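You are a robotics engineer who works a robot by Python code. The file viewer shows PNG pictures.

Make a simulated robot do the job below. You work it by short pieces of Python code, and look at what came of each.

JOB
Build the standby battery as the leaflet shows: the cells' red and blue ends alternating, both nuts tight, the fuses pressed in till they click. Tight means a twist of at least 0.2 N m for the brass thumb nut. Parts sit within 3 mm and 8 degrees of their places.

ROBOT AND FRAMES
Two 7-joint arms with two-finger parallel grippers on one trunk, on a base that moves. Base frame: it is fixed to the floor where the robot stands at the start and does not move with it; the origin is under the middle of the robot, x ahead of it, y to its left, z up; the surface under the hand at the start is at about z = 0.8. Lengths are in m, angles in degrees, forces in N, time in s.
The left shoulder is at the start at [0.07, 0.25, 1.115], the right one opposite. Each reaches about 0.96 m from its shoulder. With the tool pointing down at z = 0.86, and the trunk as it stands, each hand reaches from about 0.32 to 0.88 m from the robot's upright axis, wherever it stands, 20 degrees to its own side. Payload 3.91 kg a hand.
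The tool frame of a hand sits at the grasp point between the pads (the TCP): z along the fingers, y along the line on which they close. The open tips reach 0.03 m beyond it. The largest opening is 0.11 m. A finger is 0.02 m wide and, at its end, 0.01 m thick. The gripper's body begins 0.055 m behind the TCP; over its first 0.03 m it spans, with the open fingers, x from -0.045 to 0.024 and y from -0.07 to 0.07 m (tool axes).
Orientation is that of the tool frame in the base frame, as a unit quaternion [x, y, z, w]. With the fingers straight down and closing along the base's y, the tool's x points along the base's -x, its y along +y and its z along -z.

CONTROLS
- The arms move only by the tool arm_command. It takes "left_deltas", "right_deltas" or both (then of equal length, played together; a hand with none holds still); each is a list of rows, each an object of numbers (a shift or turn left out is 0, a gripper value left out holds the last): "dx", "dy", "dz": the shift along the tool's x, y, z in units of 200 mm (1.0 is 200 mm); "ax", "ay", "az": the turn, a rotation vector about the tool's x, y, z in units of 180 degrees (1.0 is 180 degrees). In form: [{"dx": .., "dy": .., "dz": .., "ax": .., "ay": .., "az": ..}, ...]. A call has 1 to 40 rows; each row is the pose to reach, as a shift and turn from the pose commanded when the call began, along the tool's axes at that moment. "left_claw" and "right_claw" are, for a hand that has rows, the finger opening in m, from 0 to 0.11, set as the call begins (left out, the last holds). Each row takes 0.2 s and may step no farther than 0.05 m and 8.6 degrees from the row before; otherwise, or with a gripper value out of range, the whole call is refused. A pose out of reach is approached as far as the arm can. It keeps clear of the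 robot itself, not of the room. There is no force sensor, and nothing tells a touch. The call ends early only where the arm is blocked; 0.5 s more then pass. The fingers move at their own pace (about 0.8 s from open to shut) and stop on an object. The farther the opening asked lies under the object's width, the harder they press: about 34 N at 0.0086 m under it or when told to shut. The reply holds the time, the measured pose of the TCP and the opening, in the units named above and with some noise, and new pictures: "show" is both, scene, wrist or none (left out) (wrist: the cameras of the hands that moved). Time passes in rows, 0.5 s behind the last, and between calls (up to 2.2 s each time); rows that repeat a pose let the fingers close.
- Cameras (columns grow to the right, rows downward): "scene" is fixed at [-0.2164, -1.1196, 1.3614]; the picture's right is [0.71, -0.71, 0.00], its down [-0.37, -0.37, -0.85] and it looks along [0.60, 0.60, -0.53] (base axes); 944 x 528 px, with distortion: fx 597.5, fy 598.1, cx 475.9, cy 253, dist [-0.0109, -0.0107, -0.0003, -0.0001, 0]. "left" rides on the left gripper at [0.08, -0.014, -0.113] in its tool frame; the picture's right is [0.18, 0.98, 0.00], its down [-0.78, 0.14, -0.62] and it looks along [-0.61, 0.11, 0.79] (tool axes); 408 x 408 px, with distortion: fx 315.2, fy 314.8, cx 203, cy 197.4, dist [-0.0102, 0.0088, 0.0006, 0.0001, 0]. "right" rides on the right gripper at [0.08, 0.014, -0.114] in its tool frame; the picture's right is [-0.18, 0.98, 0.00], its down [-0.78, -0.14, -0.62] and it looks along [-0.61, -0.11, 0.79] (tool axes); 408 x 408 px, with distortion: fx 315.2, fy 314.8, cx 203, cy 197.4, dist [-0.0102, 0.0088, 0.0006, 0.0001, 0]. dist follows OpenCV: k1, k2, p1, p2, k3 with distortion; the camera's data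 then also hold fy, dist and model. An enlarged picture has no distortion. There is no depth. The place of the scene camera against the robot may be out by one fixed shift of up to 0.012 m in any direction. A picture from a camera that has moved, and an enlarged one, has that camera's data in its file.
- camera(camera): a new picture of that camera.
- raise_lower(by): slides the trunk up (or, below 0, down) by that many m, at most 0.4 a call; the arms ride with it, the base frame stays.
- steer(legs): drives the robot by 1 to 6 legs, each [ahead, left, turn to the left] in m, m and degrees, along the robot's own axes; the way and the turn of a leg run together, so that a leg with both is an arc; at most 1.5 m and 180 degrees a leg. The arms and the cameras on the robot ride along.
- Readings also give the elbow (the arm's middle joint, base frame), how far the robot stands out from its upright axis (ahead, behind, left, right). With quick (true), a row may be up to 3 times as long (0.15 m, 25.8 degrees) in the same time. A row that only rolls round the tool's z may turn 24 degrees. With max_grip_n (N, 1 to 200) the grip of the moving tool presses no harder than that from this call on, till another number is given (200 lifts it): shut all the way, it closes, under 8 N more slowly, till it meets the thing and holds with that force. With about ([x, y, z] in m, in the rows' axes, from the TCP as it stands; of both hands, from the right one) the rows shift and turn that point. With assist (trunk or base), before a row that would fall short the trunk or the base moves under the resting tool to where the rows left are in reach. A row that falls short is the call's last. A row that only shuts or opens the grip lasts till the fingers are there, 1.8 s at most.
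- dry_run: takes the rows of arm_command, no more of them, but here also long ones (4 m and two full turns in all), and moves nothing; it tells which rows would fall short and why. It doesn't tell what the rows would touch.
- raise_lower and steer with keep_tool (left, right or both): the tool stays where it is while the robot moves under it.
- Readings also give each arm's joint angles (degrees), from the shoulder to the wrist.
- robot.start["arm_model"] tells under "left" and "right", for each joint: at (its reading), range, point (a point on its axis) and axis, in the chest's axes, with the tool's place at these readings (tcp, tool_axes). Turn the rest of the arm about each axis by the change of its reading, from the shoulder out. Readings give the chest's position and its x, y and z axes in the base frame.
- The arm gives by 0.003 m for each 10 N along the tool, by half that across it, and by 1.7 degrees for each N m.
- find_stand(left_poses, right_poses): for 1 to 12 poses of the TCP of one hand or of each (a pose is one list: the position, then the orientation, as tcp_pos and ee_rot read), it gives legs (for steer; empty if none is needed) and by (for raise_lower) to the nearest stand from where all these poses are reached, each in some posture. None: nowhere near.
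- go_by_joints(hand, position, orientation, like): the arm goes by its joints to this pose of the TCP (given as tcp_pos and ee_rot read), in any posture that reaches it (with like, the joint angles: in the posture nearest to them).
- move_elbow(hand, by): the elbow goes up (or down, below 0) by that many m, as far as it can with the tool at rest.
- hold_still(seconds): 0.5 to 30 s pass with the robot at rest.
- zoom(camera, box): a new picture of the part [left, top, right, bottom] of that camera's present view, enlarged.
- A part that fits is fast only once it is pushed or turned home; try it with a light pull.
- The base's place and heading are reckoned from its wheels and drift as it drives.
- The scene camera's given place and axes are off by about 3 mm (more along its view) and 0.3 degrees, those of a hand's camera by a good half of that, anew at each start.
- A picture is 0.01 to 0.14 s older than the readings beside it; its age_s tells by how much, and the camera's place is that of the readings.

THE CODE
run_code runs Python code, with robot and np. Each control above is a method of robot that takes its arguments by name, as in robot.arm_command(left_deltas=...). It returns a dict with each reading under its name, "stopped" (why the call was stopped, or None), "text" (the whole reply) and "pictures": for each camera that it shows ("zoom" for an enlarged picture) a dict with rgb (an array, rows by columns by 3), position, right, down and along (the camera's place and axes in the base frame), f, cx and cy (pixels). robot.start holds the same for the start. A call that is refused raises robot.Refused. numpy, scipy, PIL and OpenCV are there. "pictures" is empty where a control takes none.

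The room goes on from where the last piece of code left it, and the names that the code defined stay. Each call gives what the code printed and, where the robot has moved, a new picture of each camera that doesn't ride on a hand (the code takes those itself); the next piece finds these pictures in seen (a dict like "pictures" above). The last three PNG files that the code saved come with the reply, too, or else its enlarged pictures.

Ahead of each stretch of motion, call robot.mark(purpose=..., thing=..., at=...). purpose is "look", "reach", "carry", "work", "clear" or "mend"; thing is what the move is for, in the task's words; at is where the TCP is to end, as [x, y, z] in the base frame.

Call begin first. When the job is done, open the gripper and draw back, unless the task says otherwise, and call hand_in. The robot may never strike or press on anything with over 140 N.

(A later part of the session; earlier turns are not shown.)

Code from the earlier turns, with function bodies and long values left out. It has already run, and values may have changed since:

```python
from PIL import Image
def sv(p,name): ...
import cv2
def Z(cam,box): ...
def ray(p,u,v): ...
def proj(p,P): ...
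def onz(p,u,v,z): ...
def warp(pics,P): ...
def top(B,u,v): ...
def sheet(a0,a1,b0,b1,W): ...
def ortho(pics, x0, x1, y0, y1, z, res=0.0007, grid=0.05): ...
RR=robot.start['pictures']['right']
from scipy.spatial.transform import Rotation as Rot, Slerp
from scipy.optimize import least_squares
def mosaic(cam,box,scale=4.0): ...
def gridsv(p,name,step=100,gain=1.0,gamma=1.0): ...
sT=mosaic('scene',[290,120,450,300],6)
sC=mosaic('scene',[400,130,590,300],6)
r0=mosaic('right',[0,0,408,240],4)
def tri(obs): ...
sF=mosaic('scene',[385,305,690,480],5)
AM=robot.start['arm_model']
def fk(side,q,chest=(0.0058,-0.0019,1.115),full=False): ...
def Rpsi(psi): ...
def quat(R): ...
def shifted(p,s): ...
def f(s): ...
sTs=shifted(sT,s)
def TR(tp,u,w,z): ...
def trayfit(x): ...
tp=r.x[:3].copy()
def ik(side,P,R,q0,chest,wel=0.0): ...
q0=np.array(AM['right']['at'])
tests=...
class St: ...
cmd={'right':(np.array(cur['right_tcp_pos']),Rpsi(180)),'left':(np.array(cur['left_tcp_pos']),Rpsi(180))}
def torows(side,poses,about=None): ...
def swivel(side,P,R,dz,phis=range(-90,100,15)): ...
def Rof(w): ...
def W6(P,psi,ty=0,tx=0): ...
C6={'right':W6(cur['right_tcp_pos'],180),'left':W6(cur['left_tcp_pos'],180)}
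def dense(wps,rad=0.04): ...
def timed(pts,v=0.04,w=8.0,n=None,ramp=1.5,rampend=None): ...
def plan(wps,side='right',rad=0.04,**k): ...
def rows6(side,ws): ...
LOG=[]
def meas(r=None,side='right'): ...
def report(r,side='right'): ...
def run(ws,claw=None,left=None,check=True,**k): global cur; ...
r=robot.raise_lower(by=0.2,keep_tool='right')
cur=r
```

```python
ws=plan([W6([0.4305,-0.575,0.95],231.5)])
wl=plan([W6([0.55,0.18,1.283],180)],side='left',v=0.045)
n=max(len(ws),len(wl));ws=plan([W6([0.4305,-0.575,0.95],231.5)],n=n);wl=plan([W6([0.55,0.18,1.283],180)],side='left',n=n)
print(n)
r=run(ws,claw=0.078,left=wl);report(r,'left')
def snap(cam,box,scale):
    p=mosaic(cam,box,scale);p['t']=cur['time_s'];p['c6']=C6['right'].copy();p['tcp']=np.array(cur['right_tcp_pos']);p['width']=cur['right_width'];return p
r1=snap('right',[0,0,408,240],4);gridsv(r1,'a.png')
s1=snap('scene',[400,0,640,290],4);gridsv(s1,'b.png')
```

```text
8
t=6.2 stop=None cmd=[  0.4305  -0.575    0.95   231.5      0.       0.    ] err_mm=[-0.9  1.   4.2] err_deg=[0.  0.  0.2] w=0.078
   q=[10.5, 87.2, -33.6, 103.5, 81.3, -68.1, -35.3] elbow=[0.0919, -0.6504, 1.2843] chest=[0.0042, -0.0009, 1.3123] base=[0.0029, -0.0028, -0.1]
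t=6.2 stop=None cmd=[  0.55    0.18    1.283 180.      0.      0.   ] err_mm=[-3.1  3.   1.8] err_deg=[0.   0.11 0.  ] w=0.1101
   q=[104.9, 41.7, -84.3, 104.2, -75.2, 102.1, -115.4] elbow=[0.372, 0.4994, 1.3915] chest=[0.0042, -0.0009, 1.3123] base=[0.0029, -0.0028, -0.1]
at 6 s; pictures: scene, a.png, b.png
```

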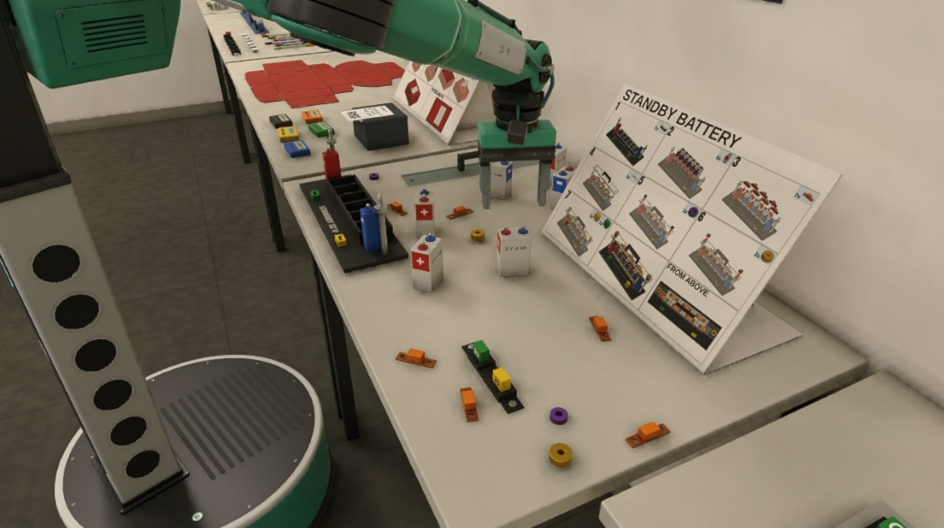

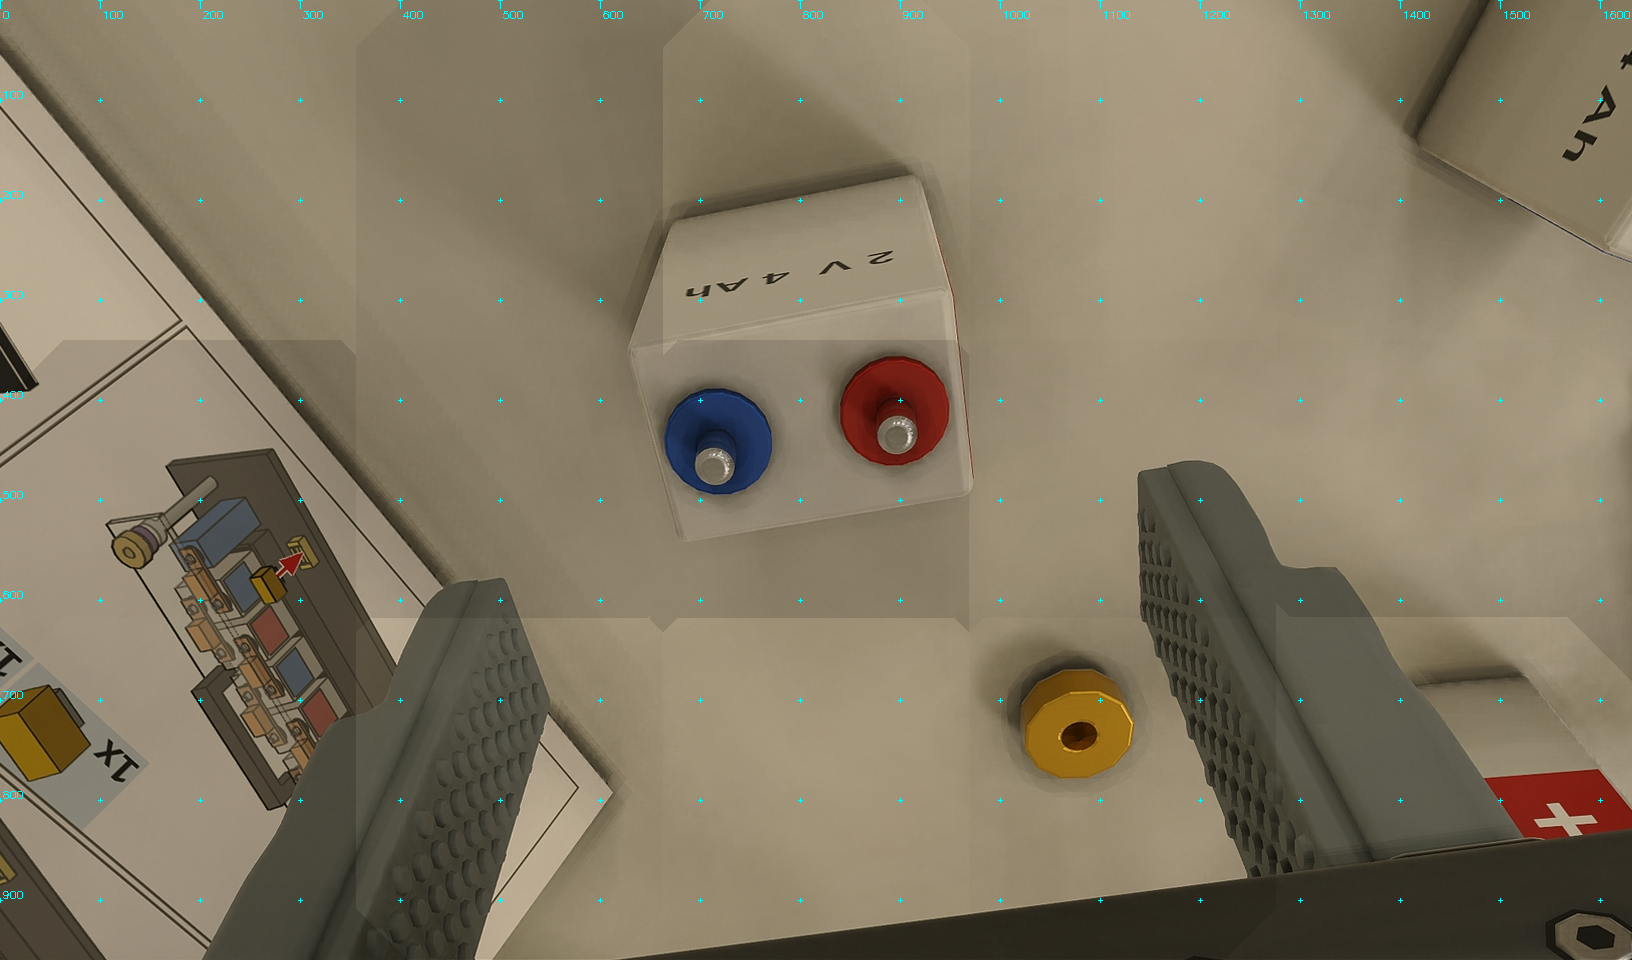

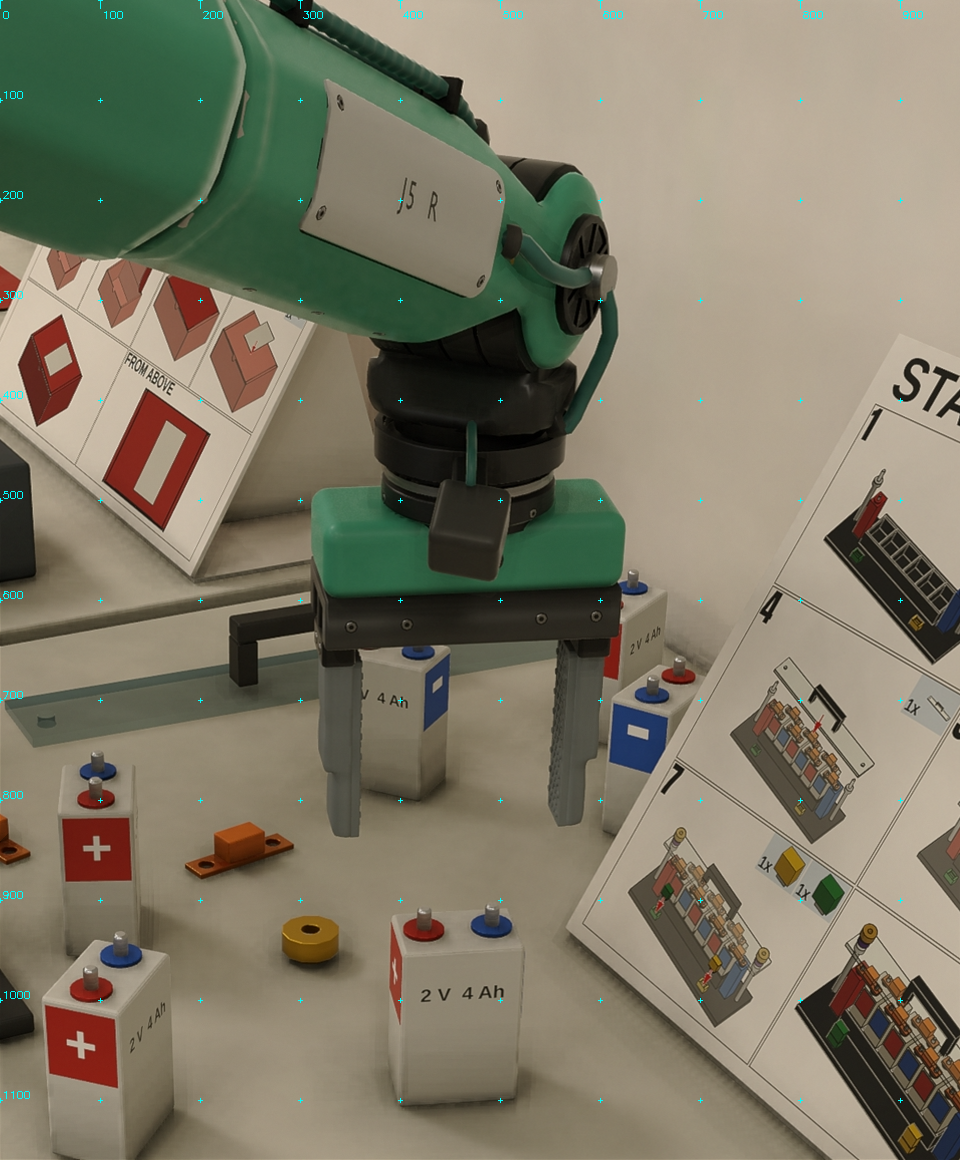

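```python
r=robot.camera(camera='right');print([k for k in r]);print(r['text'])
print({k:v for k,v in r['pictures']['right'].items() if k!='rgb'})
print({k:v for k,v in r1.items() if k!='rgb'})
def camR(p): return np.stack([p['right'],p['down'],p['along']],1)
P,R=meas(robot.start);print(R.T@(RR['position']-P));print(R.T@camR(RR))
print(Rof(C6['right']).T@(r1['position']-C6['right'][:3]));print(Rof(C6['right']).T@camR(r1))
for k,a,b in [('Cr',(746,231),(897,436)),('Cb',(701,326),(714,467)),('nut',(1118,254),(1079,736)),('leaf',(929,547),(613,793))]:
    print(k,*tri([(r0,*a),(r1,*b)]))
```

```text
['stopped', 'text', 'taken', 'pictures']
taken
{'position': array([ 0.3689, -0.6266,  1.0665]), 'right': array([-0.6616,  0.7499, -0.0002]), 'down': array([0.5915, 0.522 , 0.6146]), 'along': array([ 0.461 ,  0.4064, -0.7889]), 'f': 315.2, 'cx': 203.0, 'cy': 197.4, 'fy': 314.8, 'dist': array([-0.0102,  0.0088,  0.0006,  0.0001,  0.    ]), 'model': 'radial', 'age_s': 0.132}
{'position': array([ 0.3689, -0.6266,  1.0665]), 'right': array([-0.6616,  0.7499, -0.0002]), 'down': array([0.5915, 0.522 , 0.6146]), 'along': array([ 0.461 ,  0.4064, -0.7889]), 'f': 1260.8, 'cx': 812.0, 'cy': 789.6, 'cam': 'right', 'spread': array([0., 0., 0.]), 't': 6.2, 'c6': array([  0.4305,  -0.575 ,   0.95  , 231.5   ,   0.    ,   0.    ]), 'tcp': array([ 0.4296, -0.574 ,  0.9542]), 'width': 0.078}
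[ 0.0799  0.0145 -0.1155]
[[-0.1761 -0.7744 -0.6075]
 [ 0.9844 -0.1384 -0.109 ]
 [ 0.0002 -0.6172  0.7868]]
[ 0.0787  0.0161 -0.1165]
[[-0.175  -0.7767 -0.605 ]
 [ 0.9846 -0.138  -0.1078]
 [ 0.0002 -0.6146  0.7889]]
Cr [ 0.4188 -0.5667  0.8811] [1.5578 1.5578]
Cb [ 0.4418 -0.5843  0.8793] [1.3825 1.3825]
nut [ 0.4635 -0.4562  0.811 ] [1.8324 1.8324]
leaf [ 0.5635 -0.5285  0.7985] [1.4138 1.4138]
at 6 s; pictures: none, as the robot has not moved
```

```python
def crop(p,uv,half=60,k=4,gamma=1.0):
    u,v=int(round(uv[0])),int(round(uv[1]))
    im=cv2.copyMakeBorder(p['rgb'],half*3,half*3,half*3,half*3,cv2.BORDER_CONSTANT)
    c=im[v+2*half:v+4*half,u+2*half:u+4*half]
    c=cv2.resize(c,None,fx=k,fy=k,interpolation=cv2.INTER_CUBIC)
    c=((c/255.)**gamma*255).astype(np.uint8).copy()
    for x in range((u-half)//10*10+10,u+half,10):
        X=int((x-(u-half)+0.5)*k);cv2.line(c,(X,0),(X,6),(0,255,255),1)
        if x%20==0: cv2.putText(c,str(x),(X-12,17),0,0.35,(0,255,255),1)
        for y in range((v-half)//10*10+10,v+half,10):
            Y=int((y-(v-half)+0.5)*k)
            if x%20==0 and y%20==0: cv2.drawMarker(c,(X,Y),(0,255,255),cv2.MARKER_CROSS,3,1)
    for y in range((v-half)//10*10+10,v+half,10):
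        Y=int((y-(v-half)+0.5)*k);cv2.line(c,(0,Y),(6,Y),(0,255,255),1)
        if y%20==0: cv2.putText(c,str(y),(8,Y+4),0,0.35,(0,255,255),1)
    return c
def sheetsv(ims,name,cols=3):
    h=max(i.shape[0] for i in ims);w=max(i.shape[1] for i in ims);rows=(len(ims)+cols-1)//cols
    o=np.zeros((rows*(h+4),cols*(w+4),3),np.uint8)
    for i,im in enumerate(ims): o[i//cols*(h+4):i//cols*(h+4)+im.shape[0],i%cols*(w+4):i%cols*(w+4)+im.shape[1]]=im
    Image.fromarray(o).save(name)
Rm=np.array([[-0.1761,-0.7755,-0.6063],[0.9844,-0.1382,-0.1085],[0.0002,-0.616,0.7878]])
toolcam=dict(position=np.array([0.08,0.014,-0.114]),right=Rm[:,0],down=Rm[:,1],along=Rm[:,2],f=r1['f'],cx=r1['cx'],cy=r1['cy'])
for uv in [(1275,451),(1270,590),(389,599),(438,720),(1138,472),(1141,612),(505,579),(549,705)]:
    print(uv,onz(toolcam,*uv,0.03))
sheetsv([crop(r0,(1290,520),100,2,.7),crop(r0,(400,660),100,2,.7),crop(r1,(1160,540),100,2,.7),crop(r1,(510,640),100,2,.7),crop(s1,(340,800),50,4),crop(s1,(566,800),50,4)],'a.png')
```

```text
(1275, 451) [0.0101 0.0578 0.03  ]
(1270, 590) [-0.009   0.0581  0.03  ]
(389, 599) [ 0.0097 -0.0543  0.03  ]
(438, 720) [-0.0096 -0.0548  0.03  ]
(1138, 472) [0.0103 0.0416 0.03  ]
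(1141, 612) [-0.0094  0.0416  0.03  ]
(505, 579) [ 0.0098 -0.0386  0.03  ]
(549, 705) [-0.0099 -0.0389  0.03  ]
at 6 s; pictures: a.png
```

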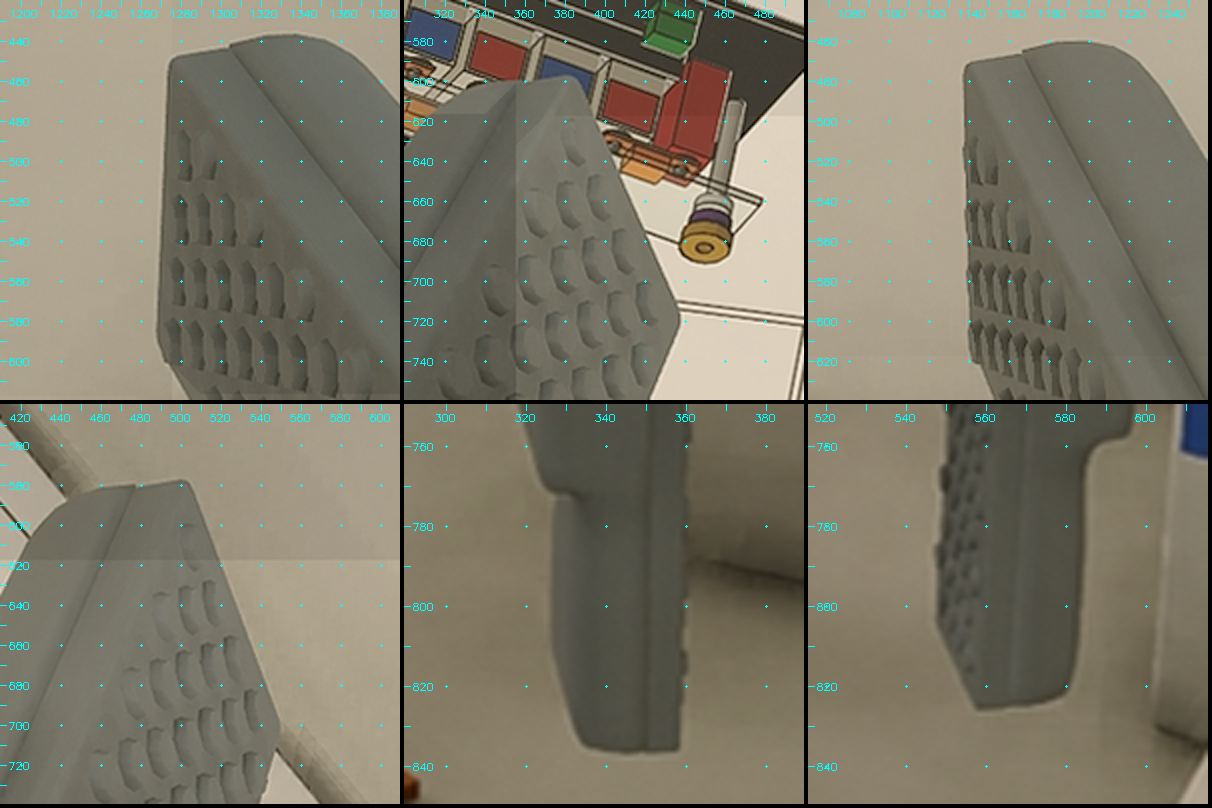

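```python
def orth(M):
    u,_,v=np.linalg.svd(M);return u@v
az=np.radians(10.15);tl=np.radians(37.95)
MR=np.stack([[-np.sin(az),np.cos(az),0],[-np.cos(az)*np.cos(tl),-np.sin(az)*np.cos(tl),-np.sin(tl)],[-np.cos(az)*np.sin(tl),-np.sin(az)*np.sin(tl),np.cos(tl)]],1)
Mt=np.array([0.08,0.014,-0.114])
def toolpose(p):
    R=orth(camR(p))@MR.T; return p['position']-R@Mt,R
CAL=np.zeros(12)  # right: dt(tool),dr(tool); scene: dt, dr (base)
def fix(p,cal=None,noise=None):
    cal=CAL if cal is None else cal
    q=dict(p)
    if p.get('cam','scene')=='scene':
        R=Rot.from_rotvec(cal[9:12]).as_matrix()@orth(camR(p));q['position']=p['position']+cal[6:9]
    else:
        P,Rt=toolpose(p)
        if noise is None: noise=p.get('noise')
        if noise is not None: P=P+noise[:3];Rt=Rot.from_rotvec(noise[3:]).as_matrix()@Rt
        q['position']=P+Rt@(Mt+cal[:3]);R=Rt@Rot.from_rotvec(cal[3:6]).as_matrix()@MR;q['P']=P;q['R']=Rt
    q['right'],q['down'],q['along']=R.T
    return q
IM={'sC':sC,'sT':sT,'sF':sF,'s1':s1,'r0':r0,'r1':r1}
OBS={'Cr':{'sC':(636,584),'r0':(746,231),'r1':(897,436)},'Cb':{'sC':(738,580),'r0':(701,326),'r1':(714,467)},
'Br':{'sC':(143,390),'r0':(1483,11)},'Bb':{'sC':(146,351),'r0':(1558,82)},'Fb':{'sC':(979,238),'r0':(1088,884)},
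'nut':{'sC':(465,613),'r0':(1118,254),'r1':(1079,736)},'L2a':{'sC':(309,516),'r0':(1405,262)},'L2b':{'sC':(409,483),'r0':(1374,382)},
'leaf':{'sC':(849,611),'r0':(929,547),'r1':(613,793)},'leaf2':{'sC':(874,606),'r0':(904,559),'r1':(578,787)},'L3a':{'sF':(1099,157),'r0':(71,208)}}
SAMEZ=[['Cr','Cb','Br','Bb','Fb'],['L2a','L2b','L3a']]
FING=[('r0',None,(1274,450),(1,1)),('r0',None,(1268,588),(-1,1)),('r0',None,(386,597),(1,-1)),('r0',None,(438,719),(-1,-1)),
('r1',None,(1136,471),(1,1)),('r1',None,(504,579),(1,-1)),('r1',None,(550,704),(-1,-1)),('s1','r1',(358.5,836.5),(1,1)),('s1','r1',(557.5,826),(1,-1)),('s1','r1',(547.5,803),(-1,-1))]
r0['width']=0.1099
def BA(verbose=True):
    global CAL,PTS
    hs=[k for k in IM if IM[k].get('cam')=='right'];names=list(OBS)
    X0=[tri([(fix(IM[i]),*uv) for i,uv in OBS[n].items()])[0] for n in names]
    x0=np.r_[CAL,0.01,0.001,0.03,np.zeros(6*len(hs)),np.ravel(X0)]
    def f(x,det=False):
        cal=x[:12];fx,fo,fz=x[12:15];nz=x[15:15+6*len(hs)].reshape(-1,6);X=dict(zip(names,x[15+6*len(hs):].reshape(-1,3)))
        cams={k:fix(IM[k],cal,nz[hs.index(k)] if k in hs else None) for k in IM};out=[];D={}
        for n in names:
            for i,uv in OBS[n].items(): e=proj(cams[i],X[n])-uv;out.append(e);D[n,i]=e
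        for i,h,uv,(sx,sy) in FING:
            h=h or i;c=cams[h];e=proj(cams[i],c['P']+c['R']@[sx*fx,sy*(IM[h]['width']/2+fo),fz])-uv;out.append(e/1.5);D['f',i,sx,sy]=e
        for g in SAMEZ:
            z=np.array([X[n][2] for n in g]);out.append((z-z.mean())/0.0002)
        out+=[cal[:3]/0.0018,cal[3:6]/np.radians(0.2),cal[6:9]/0.007,cal[9:]/np.radians(0.3),[(fx-0.01)/0.0005,(fo-0.001)/0.001,(fz-0.03)/0.0007],(nz/np.r_[[0.0004]*3,[np.radians(0.06)]*3]).ravel()]
        return (D,X,nz) if det else np.concatenate(out)
    r=least_squares(f,x0,x_scale=0.001,loss='soft_l1',f_scale=2.0);D,PTS,nz=f(r.x,True);CAL=r.x[:12].copy()
    for k,n in zip(hs,nz): IM[k]['noise']=n
    sd=np.sqrt(np.diag(np.linalg.inv(r.jac.T@r.jac)))
    print('hand dt',CAL[:3]*1000,sd[:3]*1000,'dr',np.degrees(CAL[3:6]),np.degrees(sd[3:6]));print('scene dt',CAL[6:9]*1000,sd[6:9]*1000,'dr',np.degrees(CAL[9:]),'finger',r.x[12:15],'cost',r.cost)
    if verbose:
        for k,n in zip(hs,nz): print(k,np.round(n[:3]*1000,2),np.round(np.degrees(n[3:]),3))
        for n in names: print(n,PTS[n],{i:np.round(D[n,i],1).tolist() for i in OBS[n]})
        print({k[1:]:np.round(v,1).tolist() for k,v in D.items() if k[0]=='f'})
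BA()
for p in (r0,r1):
    P,R=toolpose(p);print(P,np.degrees(Rot.from_matrix(R@Rpsi(180).T).as_rotvec()))
```

```text
hand dt [-1.6578 -0.7193 -0.0151] [0.5019 0.3759 0.9267] dr [0.1598 0.2829 0.3087] [0.1024 0.1178 0.0998]
scene dt [ -1.342  -10.0518  -1.952 ] [2.7643 2.5369 2.2685] dr [-0.0056 -0.1043 -0.1628] finger [0.0096 0.0011 0.03  ] cost 13.70526765336066
r0 [-0.41  0.14 -0.21] [-0.006  0.057  0.015]
r1 [ 0.42 -0.11  0.21] [ 0.008 -0.034 -0.018]
Cr [ 0.4186 -0.5683  0.8843] {'sC': [0.1, 0.8], 'r0': [0.5, -0.3], 'r1': [-0.3, 0.1]}
Cb [ 0.4405 -0.5859  0.8841] {'sC': [0.6, -0.5], 'r0': [0.4, -0.2], 'r1': [0.1, -0.2]}
Br [ 0.4024 -0.3838  0.8842] {'sC': [-0.6, 0.2], 'r0': [-0.2, 0.3]}
Bb [ 0.4214 -0.3635  0.8841] {'sC': [-0.2, -0.8], 'r0': [-0.3, -0.1]}
Fb [ 0.6685 -0.4916  0.8841] {'sC': [-0.2, -0.5], 'r0': [-0.3, 0.0]}
nut [ 0.4634 -0.4595  0.8133] {'sC': [0.5, 0.2], 'r0': [-0.1, -0.7], 'r1': [-0.0, 0.6]}
L2a [ 0.4868 -0.3644  0.8022] {'sC': [0.3, 0.2], 'r0': [0.2, -0.1]}
L2b [ 0.5263 -0.3711  0.8022] {'sC': [0.2, 0.2], 'r0': [0.2, -0.1]}
leaf [ 0.56   -0.5322  0.8043] {'sC': [-0.7, 0.2], 'r0': [-0.0, 0.1], 'r1': [-0.5, 0.1]}
leaf2 [ 0.56   -0.542   0.8101] {'sC': [0.3, -0.0], 'r0': [0.0, -0.3], 'r1': [0.1, 0.1]}
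L3a [ 0.3911 -0.7894  0.8021] {'sF': [-0.4, -0.1], 'r0': [-0.4, 0.4]}
{('r0', 1, 1): [-0.8, -1.0], ('r0', -1, 1): [-0.5, 2.2], ('r0', 1, -1): [-0.2, 1.1], ('r0', -1, -1): [1.3, 0.1], ('r1', 1, 1): [1.8, 0.8], ('r1', 1, -1): [-0.4, -0.7], ('r1', -1, -1): [-0.2, -2.1], ('s1', 1, 1): [-0.2, -0.1], ('s1', 1, -1): [0.4, -0.5], ('s1', -1, -1): [0.5, 0.7]}
[ 0.4153 -0.5479  1.1247] [ 0.071  -0.0447 -0.1104]
[ 0.4296 -0.5727  0.9525] [-0.0214  0.0264 51.5687]
at 6 s; pictures: none, as the robot has not moved
```

```python
def act(show=True):
    p=robot.camera(camera='right')['pictures']['right'];p['cam']='right';P,R=toolpose(p)
    e=P-C6['right'][:3];a=np.degrees(Rot.from_matrix(R@Rof(C6['right']).T).as_rotvec())
    ALOG.append((cur['time_s'],C6['right'].copy(),e,a))
    if show:print('  actual',P,'off_mm',np.round(e*1000,1),'off_deg',np.round(a,2))
    return P,R,p
ALOG=[]
OFF=np.array([-0.0005,0.0018,0.002])
def T(P,psi,ty=0,tx=0): return W6(np.asarray(P,float)-OFF,psi,ty,tx)
def grip(claw,n=1,**k): return run([C6['right']]*n,claw=claw,check=False,**k)
run(plan([T([0.4296,-0.5771,0.870],231.2)],v=0.025))
P,R,p=act()
grip(0.0)
P,R,p=act()
r2=snap('right',[100,60,330,230],4);gridsv(r2,'a.png')
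```

```text
t=7.5 stop=None cmd=[  0.4301  -0.5789   0.868  231.2      0.       0.    ] err_mm=[-2.7  0.7  2.2] err_deg=[ 0.16  0.2  -0.02] w=0.078
   q=[8.5, 79.0, -36.3, 96.5, 74.7, -64.4, -36.8] elbow=[0.0986, -0.6381, 1.2308] chest=[0.0044, -0.0011, 1.3123] base=[0.0029, -0.0028, -0.1]
  actual [ 0.4281 -0.5769  0.8711] off_mm [-2.   2.   3.1] off_deg [ 0.17  0.2  -0.26]
t=9.2 stop=None cmd=[  0.4301  -0.5789   0.868  231.2      0.       0.    ] err_mm=[-2.9  0.1  4. ] err_deg=[ 0.26  0.25 -0.02] w=0.05
   q=[8.6, 78.9, -36.2, 96.2, 74.9, -64.6, -37.1] elbow=[0.1, -0.6385, 1.227] chest=[0.004, -0.0005, 1.3123] base=[0.0029, -0.0028, -0.1]
  actual [ 0.4288 -0.5769  0.8714] off_mm [-1.3  2.   3.4] off_deg [ 0.11  0.2  -0.22]
at 9 s; pictures: scene, a.png
```

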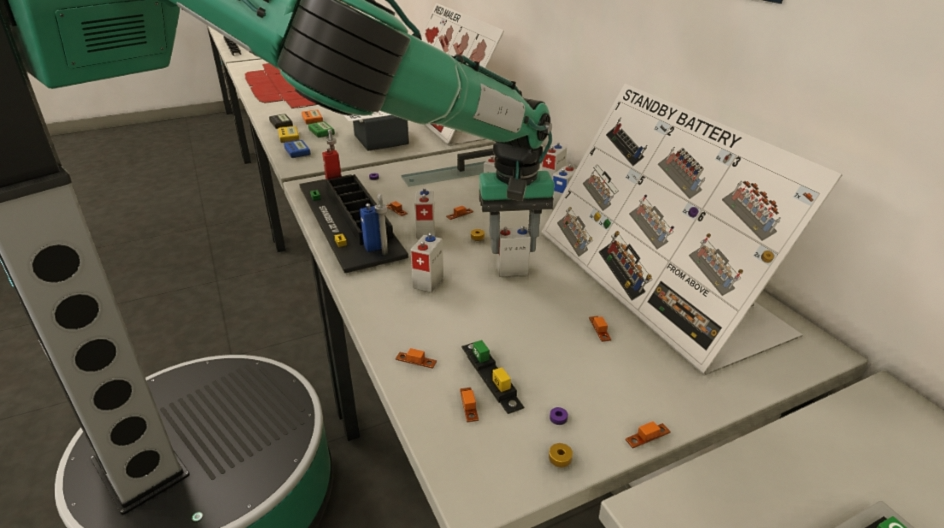

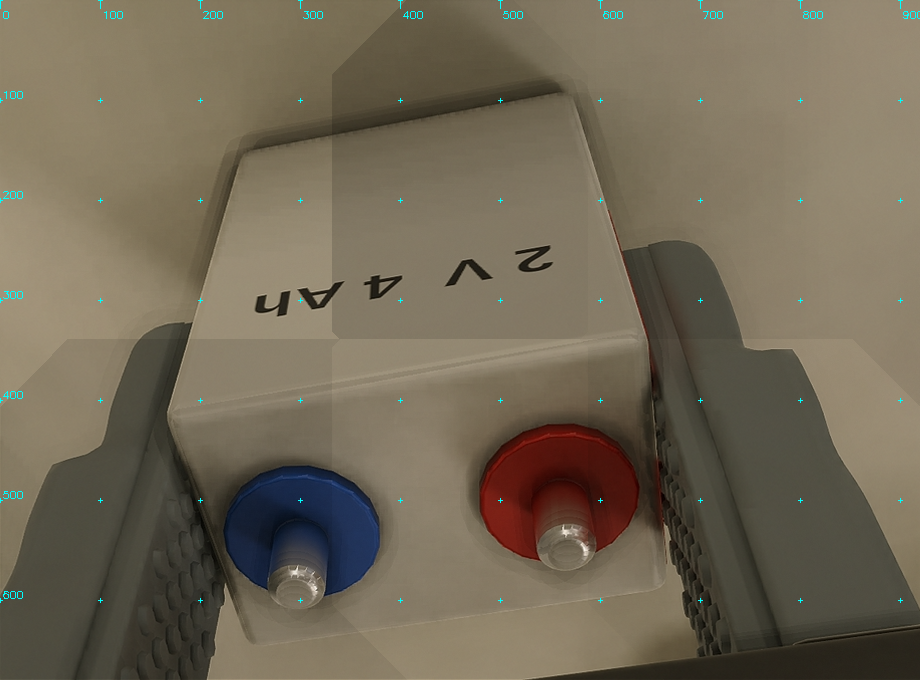

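```python
def mosaic(cam,box,scale=4.0):
    W,H=(944,523) if cam=='scene' else (408,408)
    FW,FH=(944,528) if cam=='scene' else (408,408)
    l,t,r,b=box; l=max(l,0);t=max(t,0);r=min(r,FW);b=min(b,FH)
    tw,th=W/scale,H/scale
    nx=max(1,int(np.ceil((r-l-0.15*tw)/(0.85*tw)))); ny=max(1,int(np.ceil((b-t-0.15*th)/(0.85*th))))
    xs=np.linspace(l,r-tw,nx) if nx>1 else [min(max((l+r-tw)/2,0),FW-tw)]
    ys=np.linspace(t,b-th,ny) if ny>1 else [min(max((t+b-th)/2,0),FH-th)]
    ps=[Z(cam,[float(x),float(y),float(x+tw),float(y+th)]) for y in ys for x in xs]
    f0,cx0,cy0=(597.5,475.9,253.0) if cam=='scene' else (315.2,203.0,197.4)
    q={k:ps[0][k] for k in('position','right','down','along')}
    q.update(f=f0*scale,cx=(cx0-l)*scale,cy=(cy0-t)*scale,cam=cam)
    w,h=int((r-l)*scale),int((b-t)*scale)
    U,V=np.meshgrid(np.arange(w,dtype=np.float32),np.arange(h,dtype=np.float32))
    x=(U-q['cx'])/q['f'];y=(V-q['cy'])/q['f']
    ims=[];wt=[]
    for p in ps:
        u=(x*p['f']+p['cx']).astype(np.float32);v=(y*p['f']+p['cy']).astype(np.float32)
        wt.append(np.clip(np.minimum(np.minimum(u,W-1-u),np.minimum(v,H-1-v))+0.01,0,60).astype(np.float32))
        ims.append(cv2.remap(p['rgb'],u,v,cv2.INTER_CUBIC).astype(np.float32))
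    n=len(ps);A=[np.ones(n)*0.01];B=[np.zeros(3)]
    for i in range(n):
        for j in range(i):
            m=(wt[i]>1)&(wt[j]>1)
            if m.sum()>500:
                a=np.zeros(n);a[i]=1;a[j]=-1;A.append(a);B.append(np.log(ims[j][m].mean(0)/ims[i][m].mean(0)))
    g=np.exp(np.linalg.lstsq(np.array(A),np.array(B),rcond=None)[0])
    out=sum(im*gi*w_[...,None] for im,gi,w_ in zip(ims,g,wt))/np.maximum(sum(wt),1e-6)[...,None]
    q['rgb']=np.clip(out,0,255).astype(np.uint8);return q
IM['r2']=r2
sTs=fix(sT)
r=least_squares(trayfit,[.35,-.22,-20,.185,-.075,.037,.808,.893,.168,.925,.82,-.058,.1]);print(r.x,np.round(r.fun,1));tp=r.x[:3].copy()
OFF=np.array([-0.001,0.002,0.003])
tgt=TR(tp,0,0.1,0.972);print(tgt)
robot.mark(purpose='carry',thing='first cell',at=list(TR(tp,0,0.1,0.879)))
a=C6['right']
run(plan([W6(a[:3]+[0,0,0.04],a[3]),T([0.42,-0.48,0.978],237),T(tgt,tp[2]+270)],rad=[0.03,0.06]))
P,R,p=act()
r3=snap('right',[0,0,408,240],4);gridsv(r3,'a.png',gamma=0.6)
s3=snap('scene',[290,40,447,280],6);gridsv(s3,'b.png',gamma=0.6)
```

```text
[  0.3587  -0.2329 -19.623    0.1871  -0.0773   0.0358   0.8077   0.8944   0.1671   0.9224   0.8199  -0.0606   0.1   ] [-1.5 -1.7 -1.1 -1.9 -0.8  0.3  1.8  0.6  0.7 -0.8  0.9  0.3  0.4 -0.4  0.6  2.  -0.9 -1.7 -0.1  3.6 -0.2  0.1  0.2 -0.1]
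[ 0.3922 -0.1387  0.972 ]
t=12.6 stop=None cmd=[  0.3932  -0.1407   0.969  250.377    0.       0.    ] err_mm=[-0.7  0.6  1.4] err_deg=[ 0.28  0.2  -0.07] w=0.05
   q=[42.5, 39.7, -66.0, 129.1, 56.3, -103.4, 7.1] elbow=[0.2916, -0.4899, 1.0875] chest=[0.0049, -0.0012, 1.3152] base=[0.0029, -0.0028, -0.1]
  actual [ 0.3891 -0.1408  0.9701] off_mm [-4.1 -0.1  1.1] off_deg [ 0.29  0.02 -0.16]
at 13 s; pictures: scene, a.png, b.png
```

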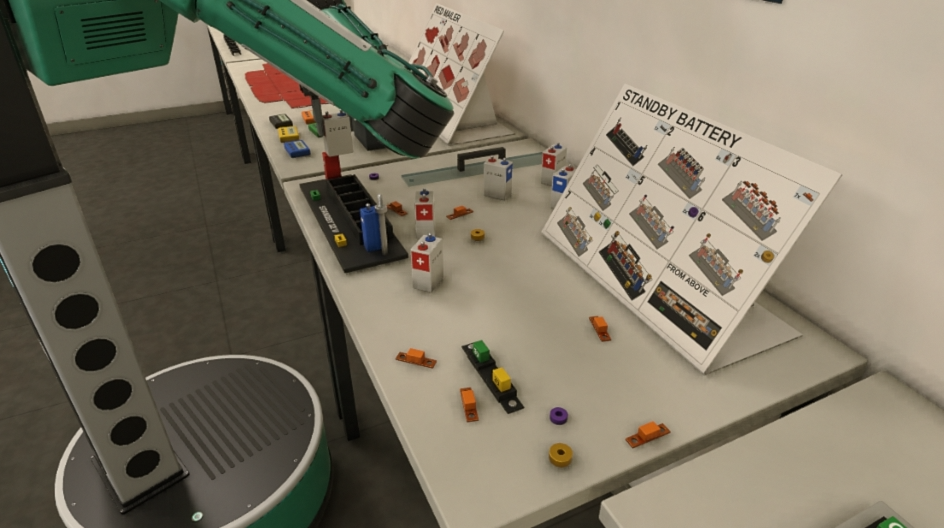

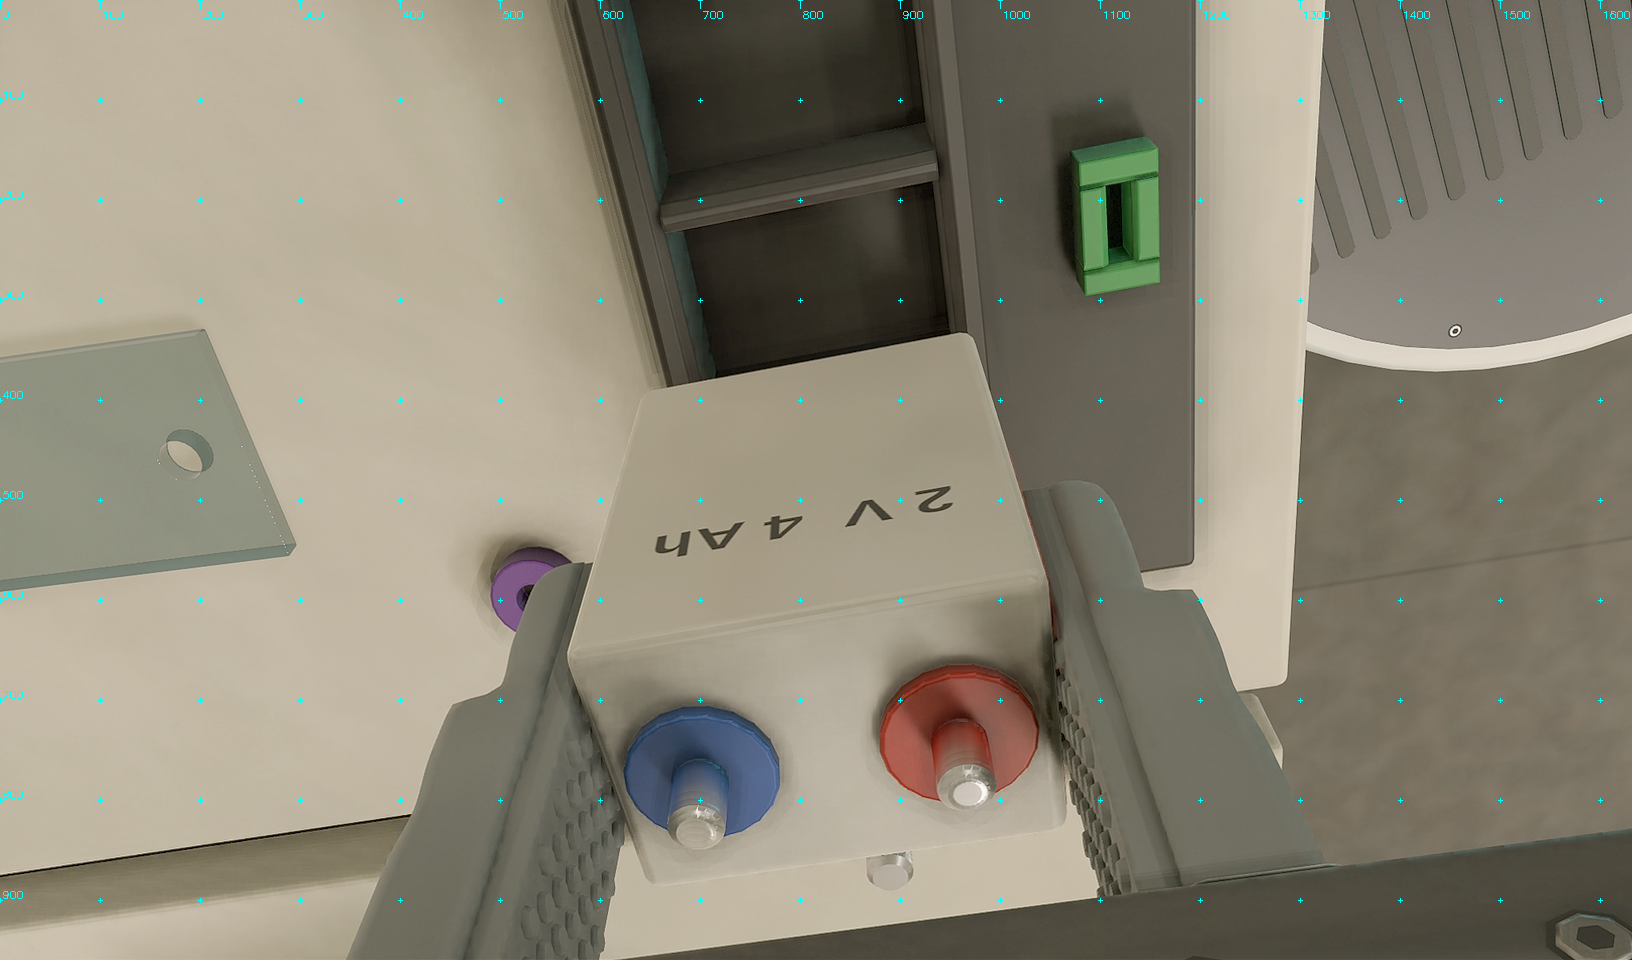

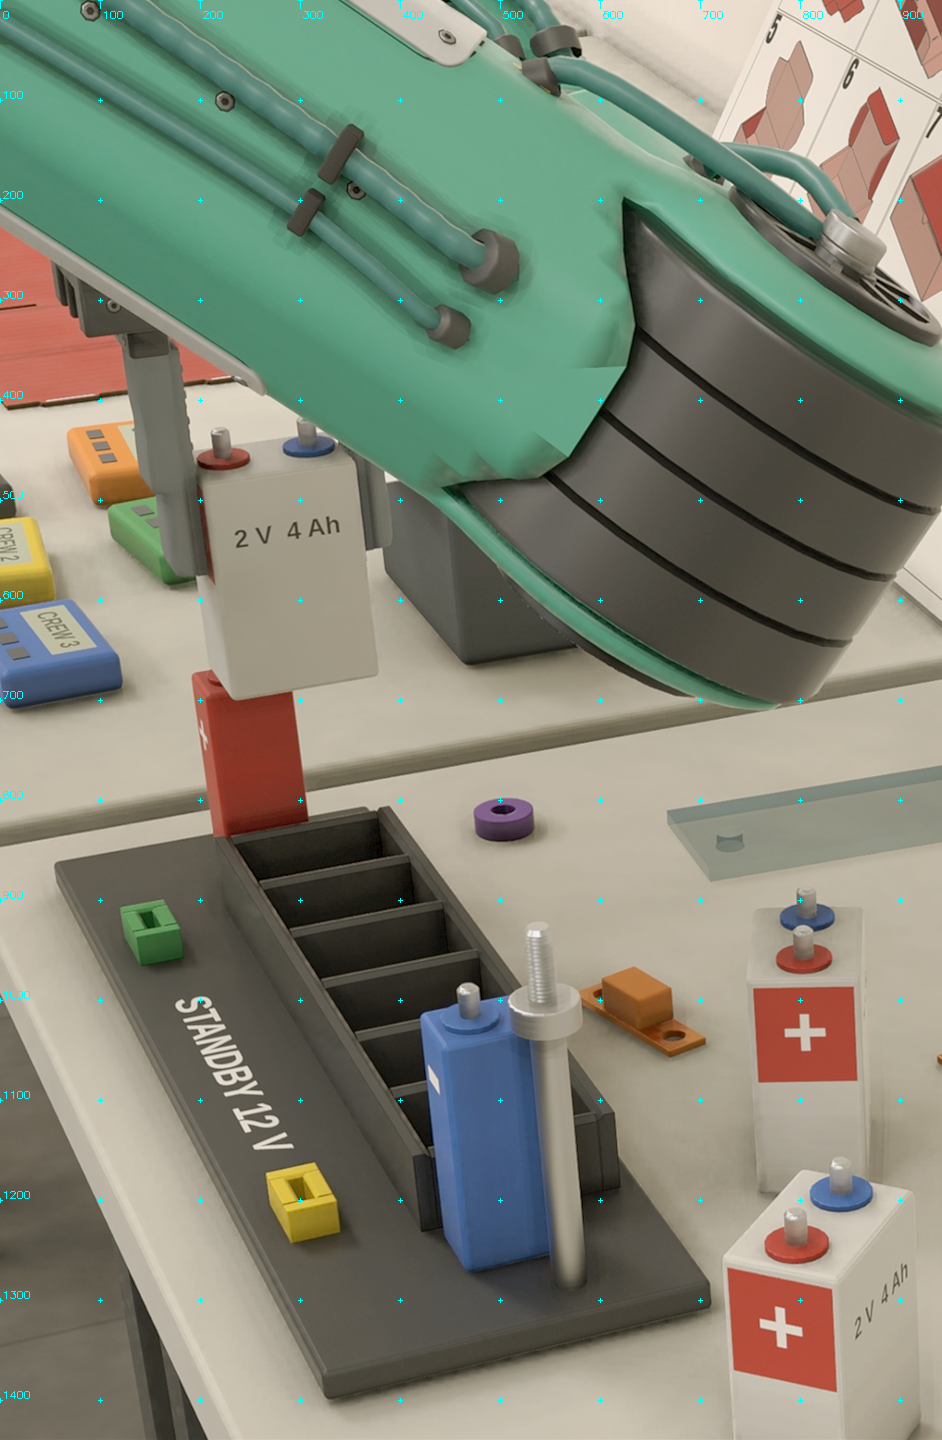

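```python
r=robot.move_elbow(hand='right',by=0.15);cur=r;report(r);print(r['text'][:300])
P,R,p=act()
r4=snap('right',[0,0,340,240],4);gridsv(r4,'a.png',gamma=0.6)
s4=snap('scene',[290,60,447,210],6);gridsv(s4,'b.png',gamma=0.6)
sheetsv([crop(r4,(1115,215),100,2,.7),crop(r4,(185,455),50,4,1),crop(r4,(890,870),50,4,1),crop(sT,(150,445),50,4,.6),crop(sT,(729,355),50,4),crop(sT,(239,80),50,4)],'c.png')
```

```text
t=14.3 stop=None cmd=[  0.3932  -0.1407   0.969  250.377    0.       0.    ] err_mm=[-0.4  1.1  1.8] err_deg=[ 0.19  0.13 -0.07] w=0.05
   q=[76.0, 42.2, -102.5, 129.2, 67.6, -80.0, 19.9] elbow=[0.369, -0.5019, 1.2339] chest=[0.0041, -0.0, 1.3138] base=[0.0029, -0.0028, -0.1]
time_s: 14.3
left_tcp_pos: [0.5473, 0.1834, 1.2847]
left_ee_rot: [0.0, 1.0, 0.0, -0.001]
left_width: 0.1101
left_joint angles: [104.8, 41.7, -84.4, 104.5, -75.3, 102.0, -115.2]
left_elbow: [0.369, 0.5026, 1.3939]
right_tcp_pos: [0.3928, -0.1396, 0.9708]
right_ee_rot: [-0.576, 0.818, 0.002, 0.0]
righ
  actual [ 0.3914 -0.1412  0.9714] off_mm [-1.9 -0.6  2.4] off_deg [ 0.12  0.08 -0.2 ]
at 14 s; pictures: scene, a.png, b.png, c.png
```

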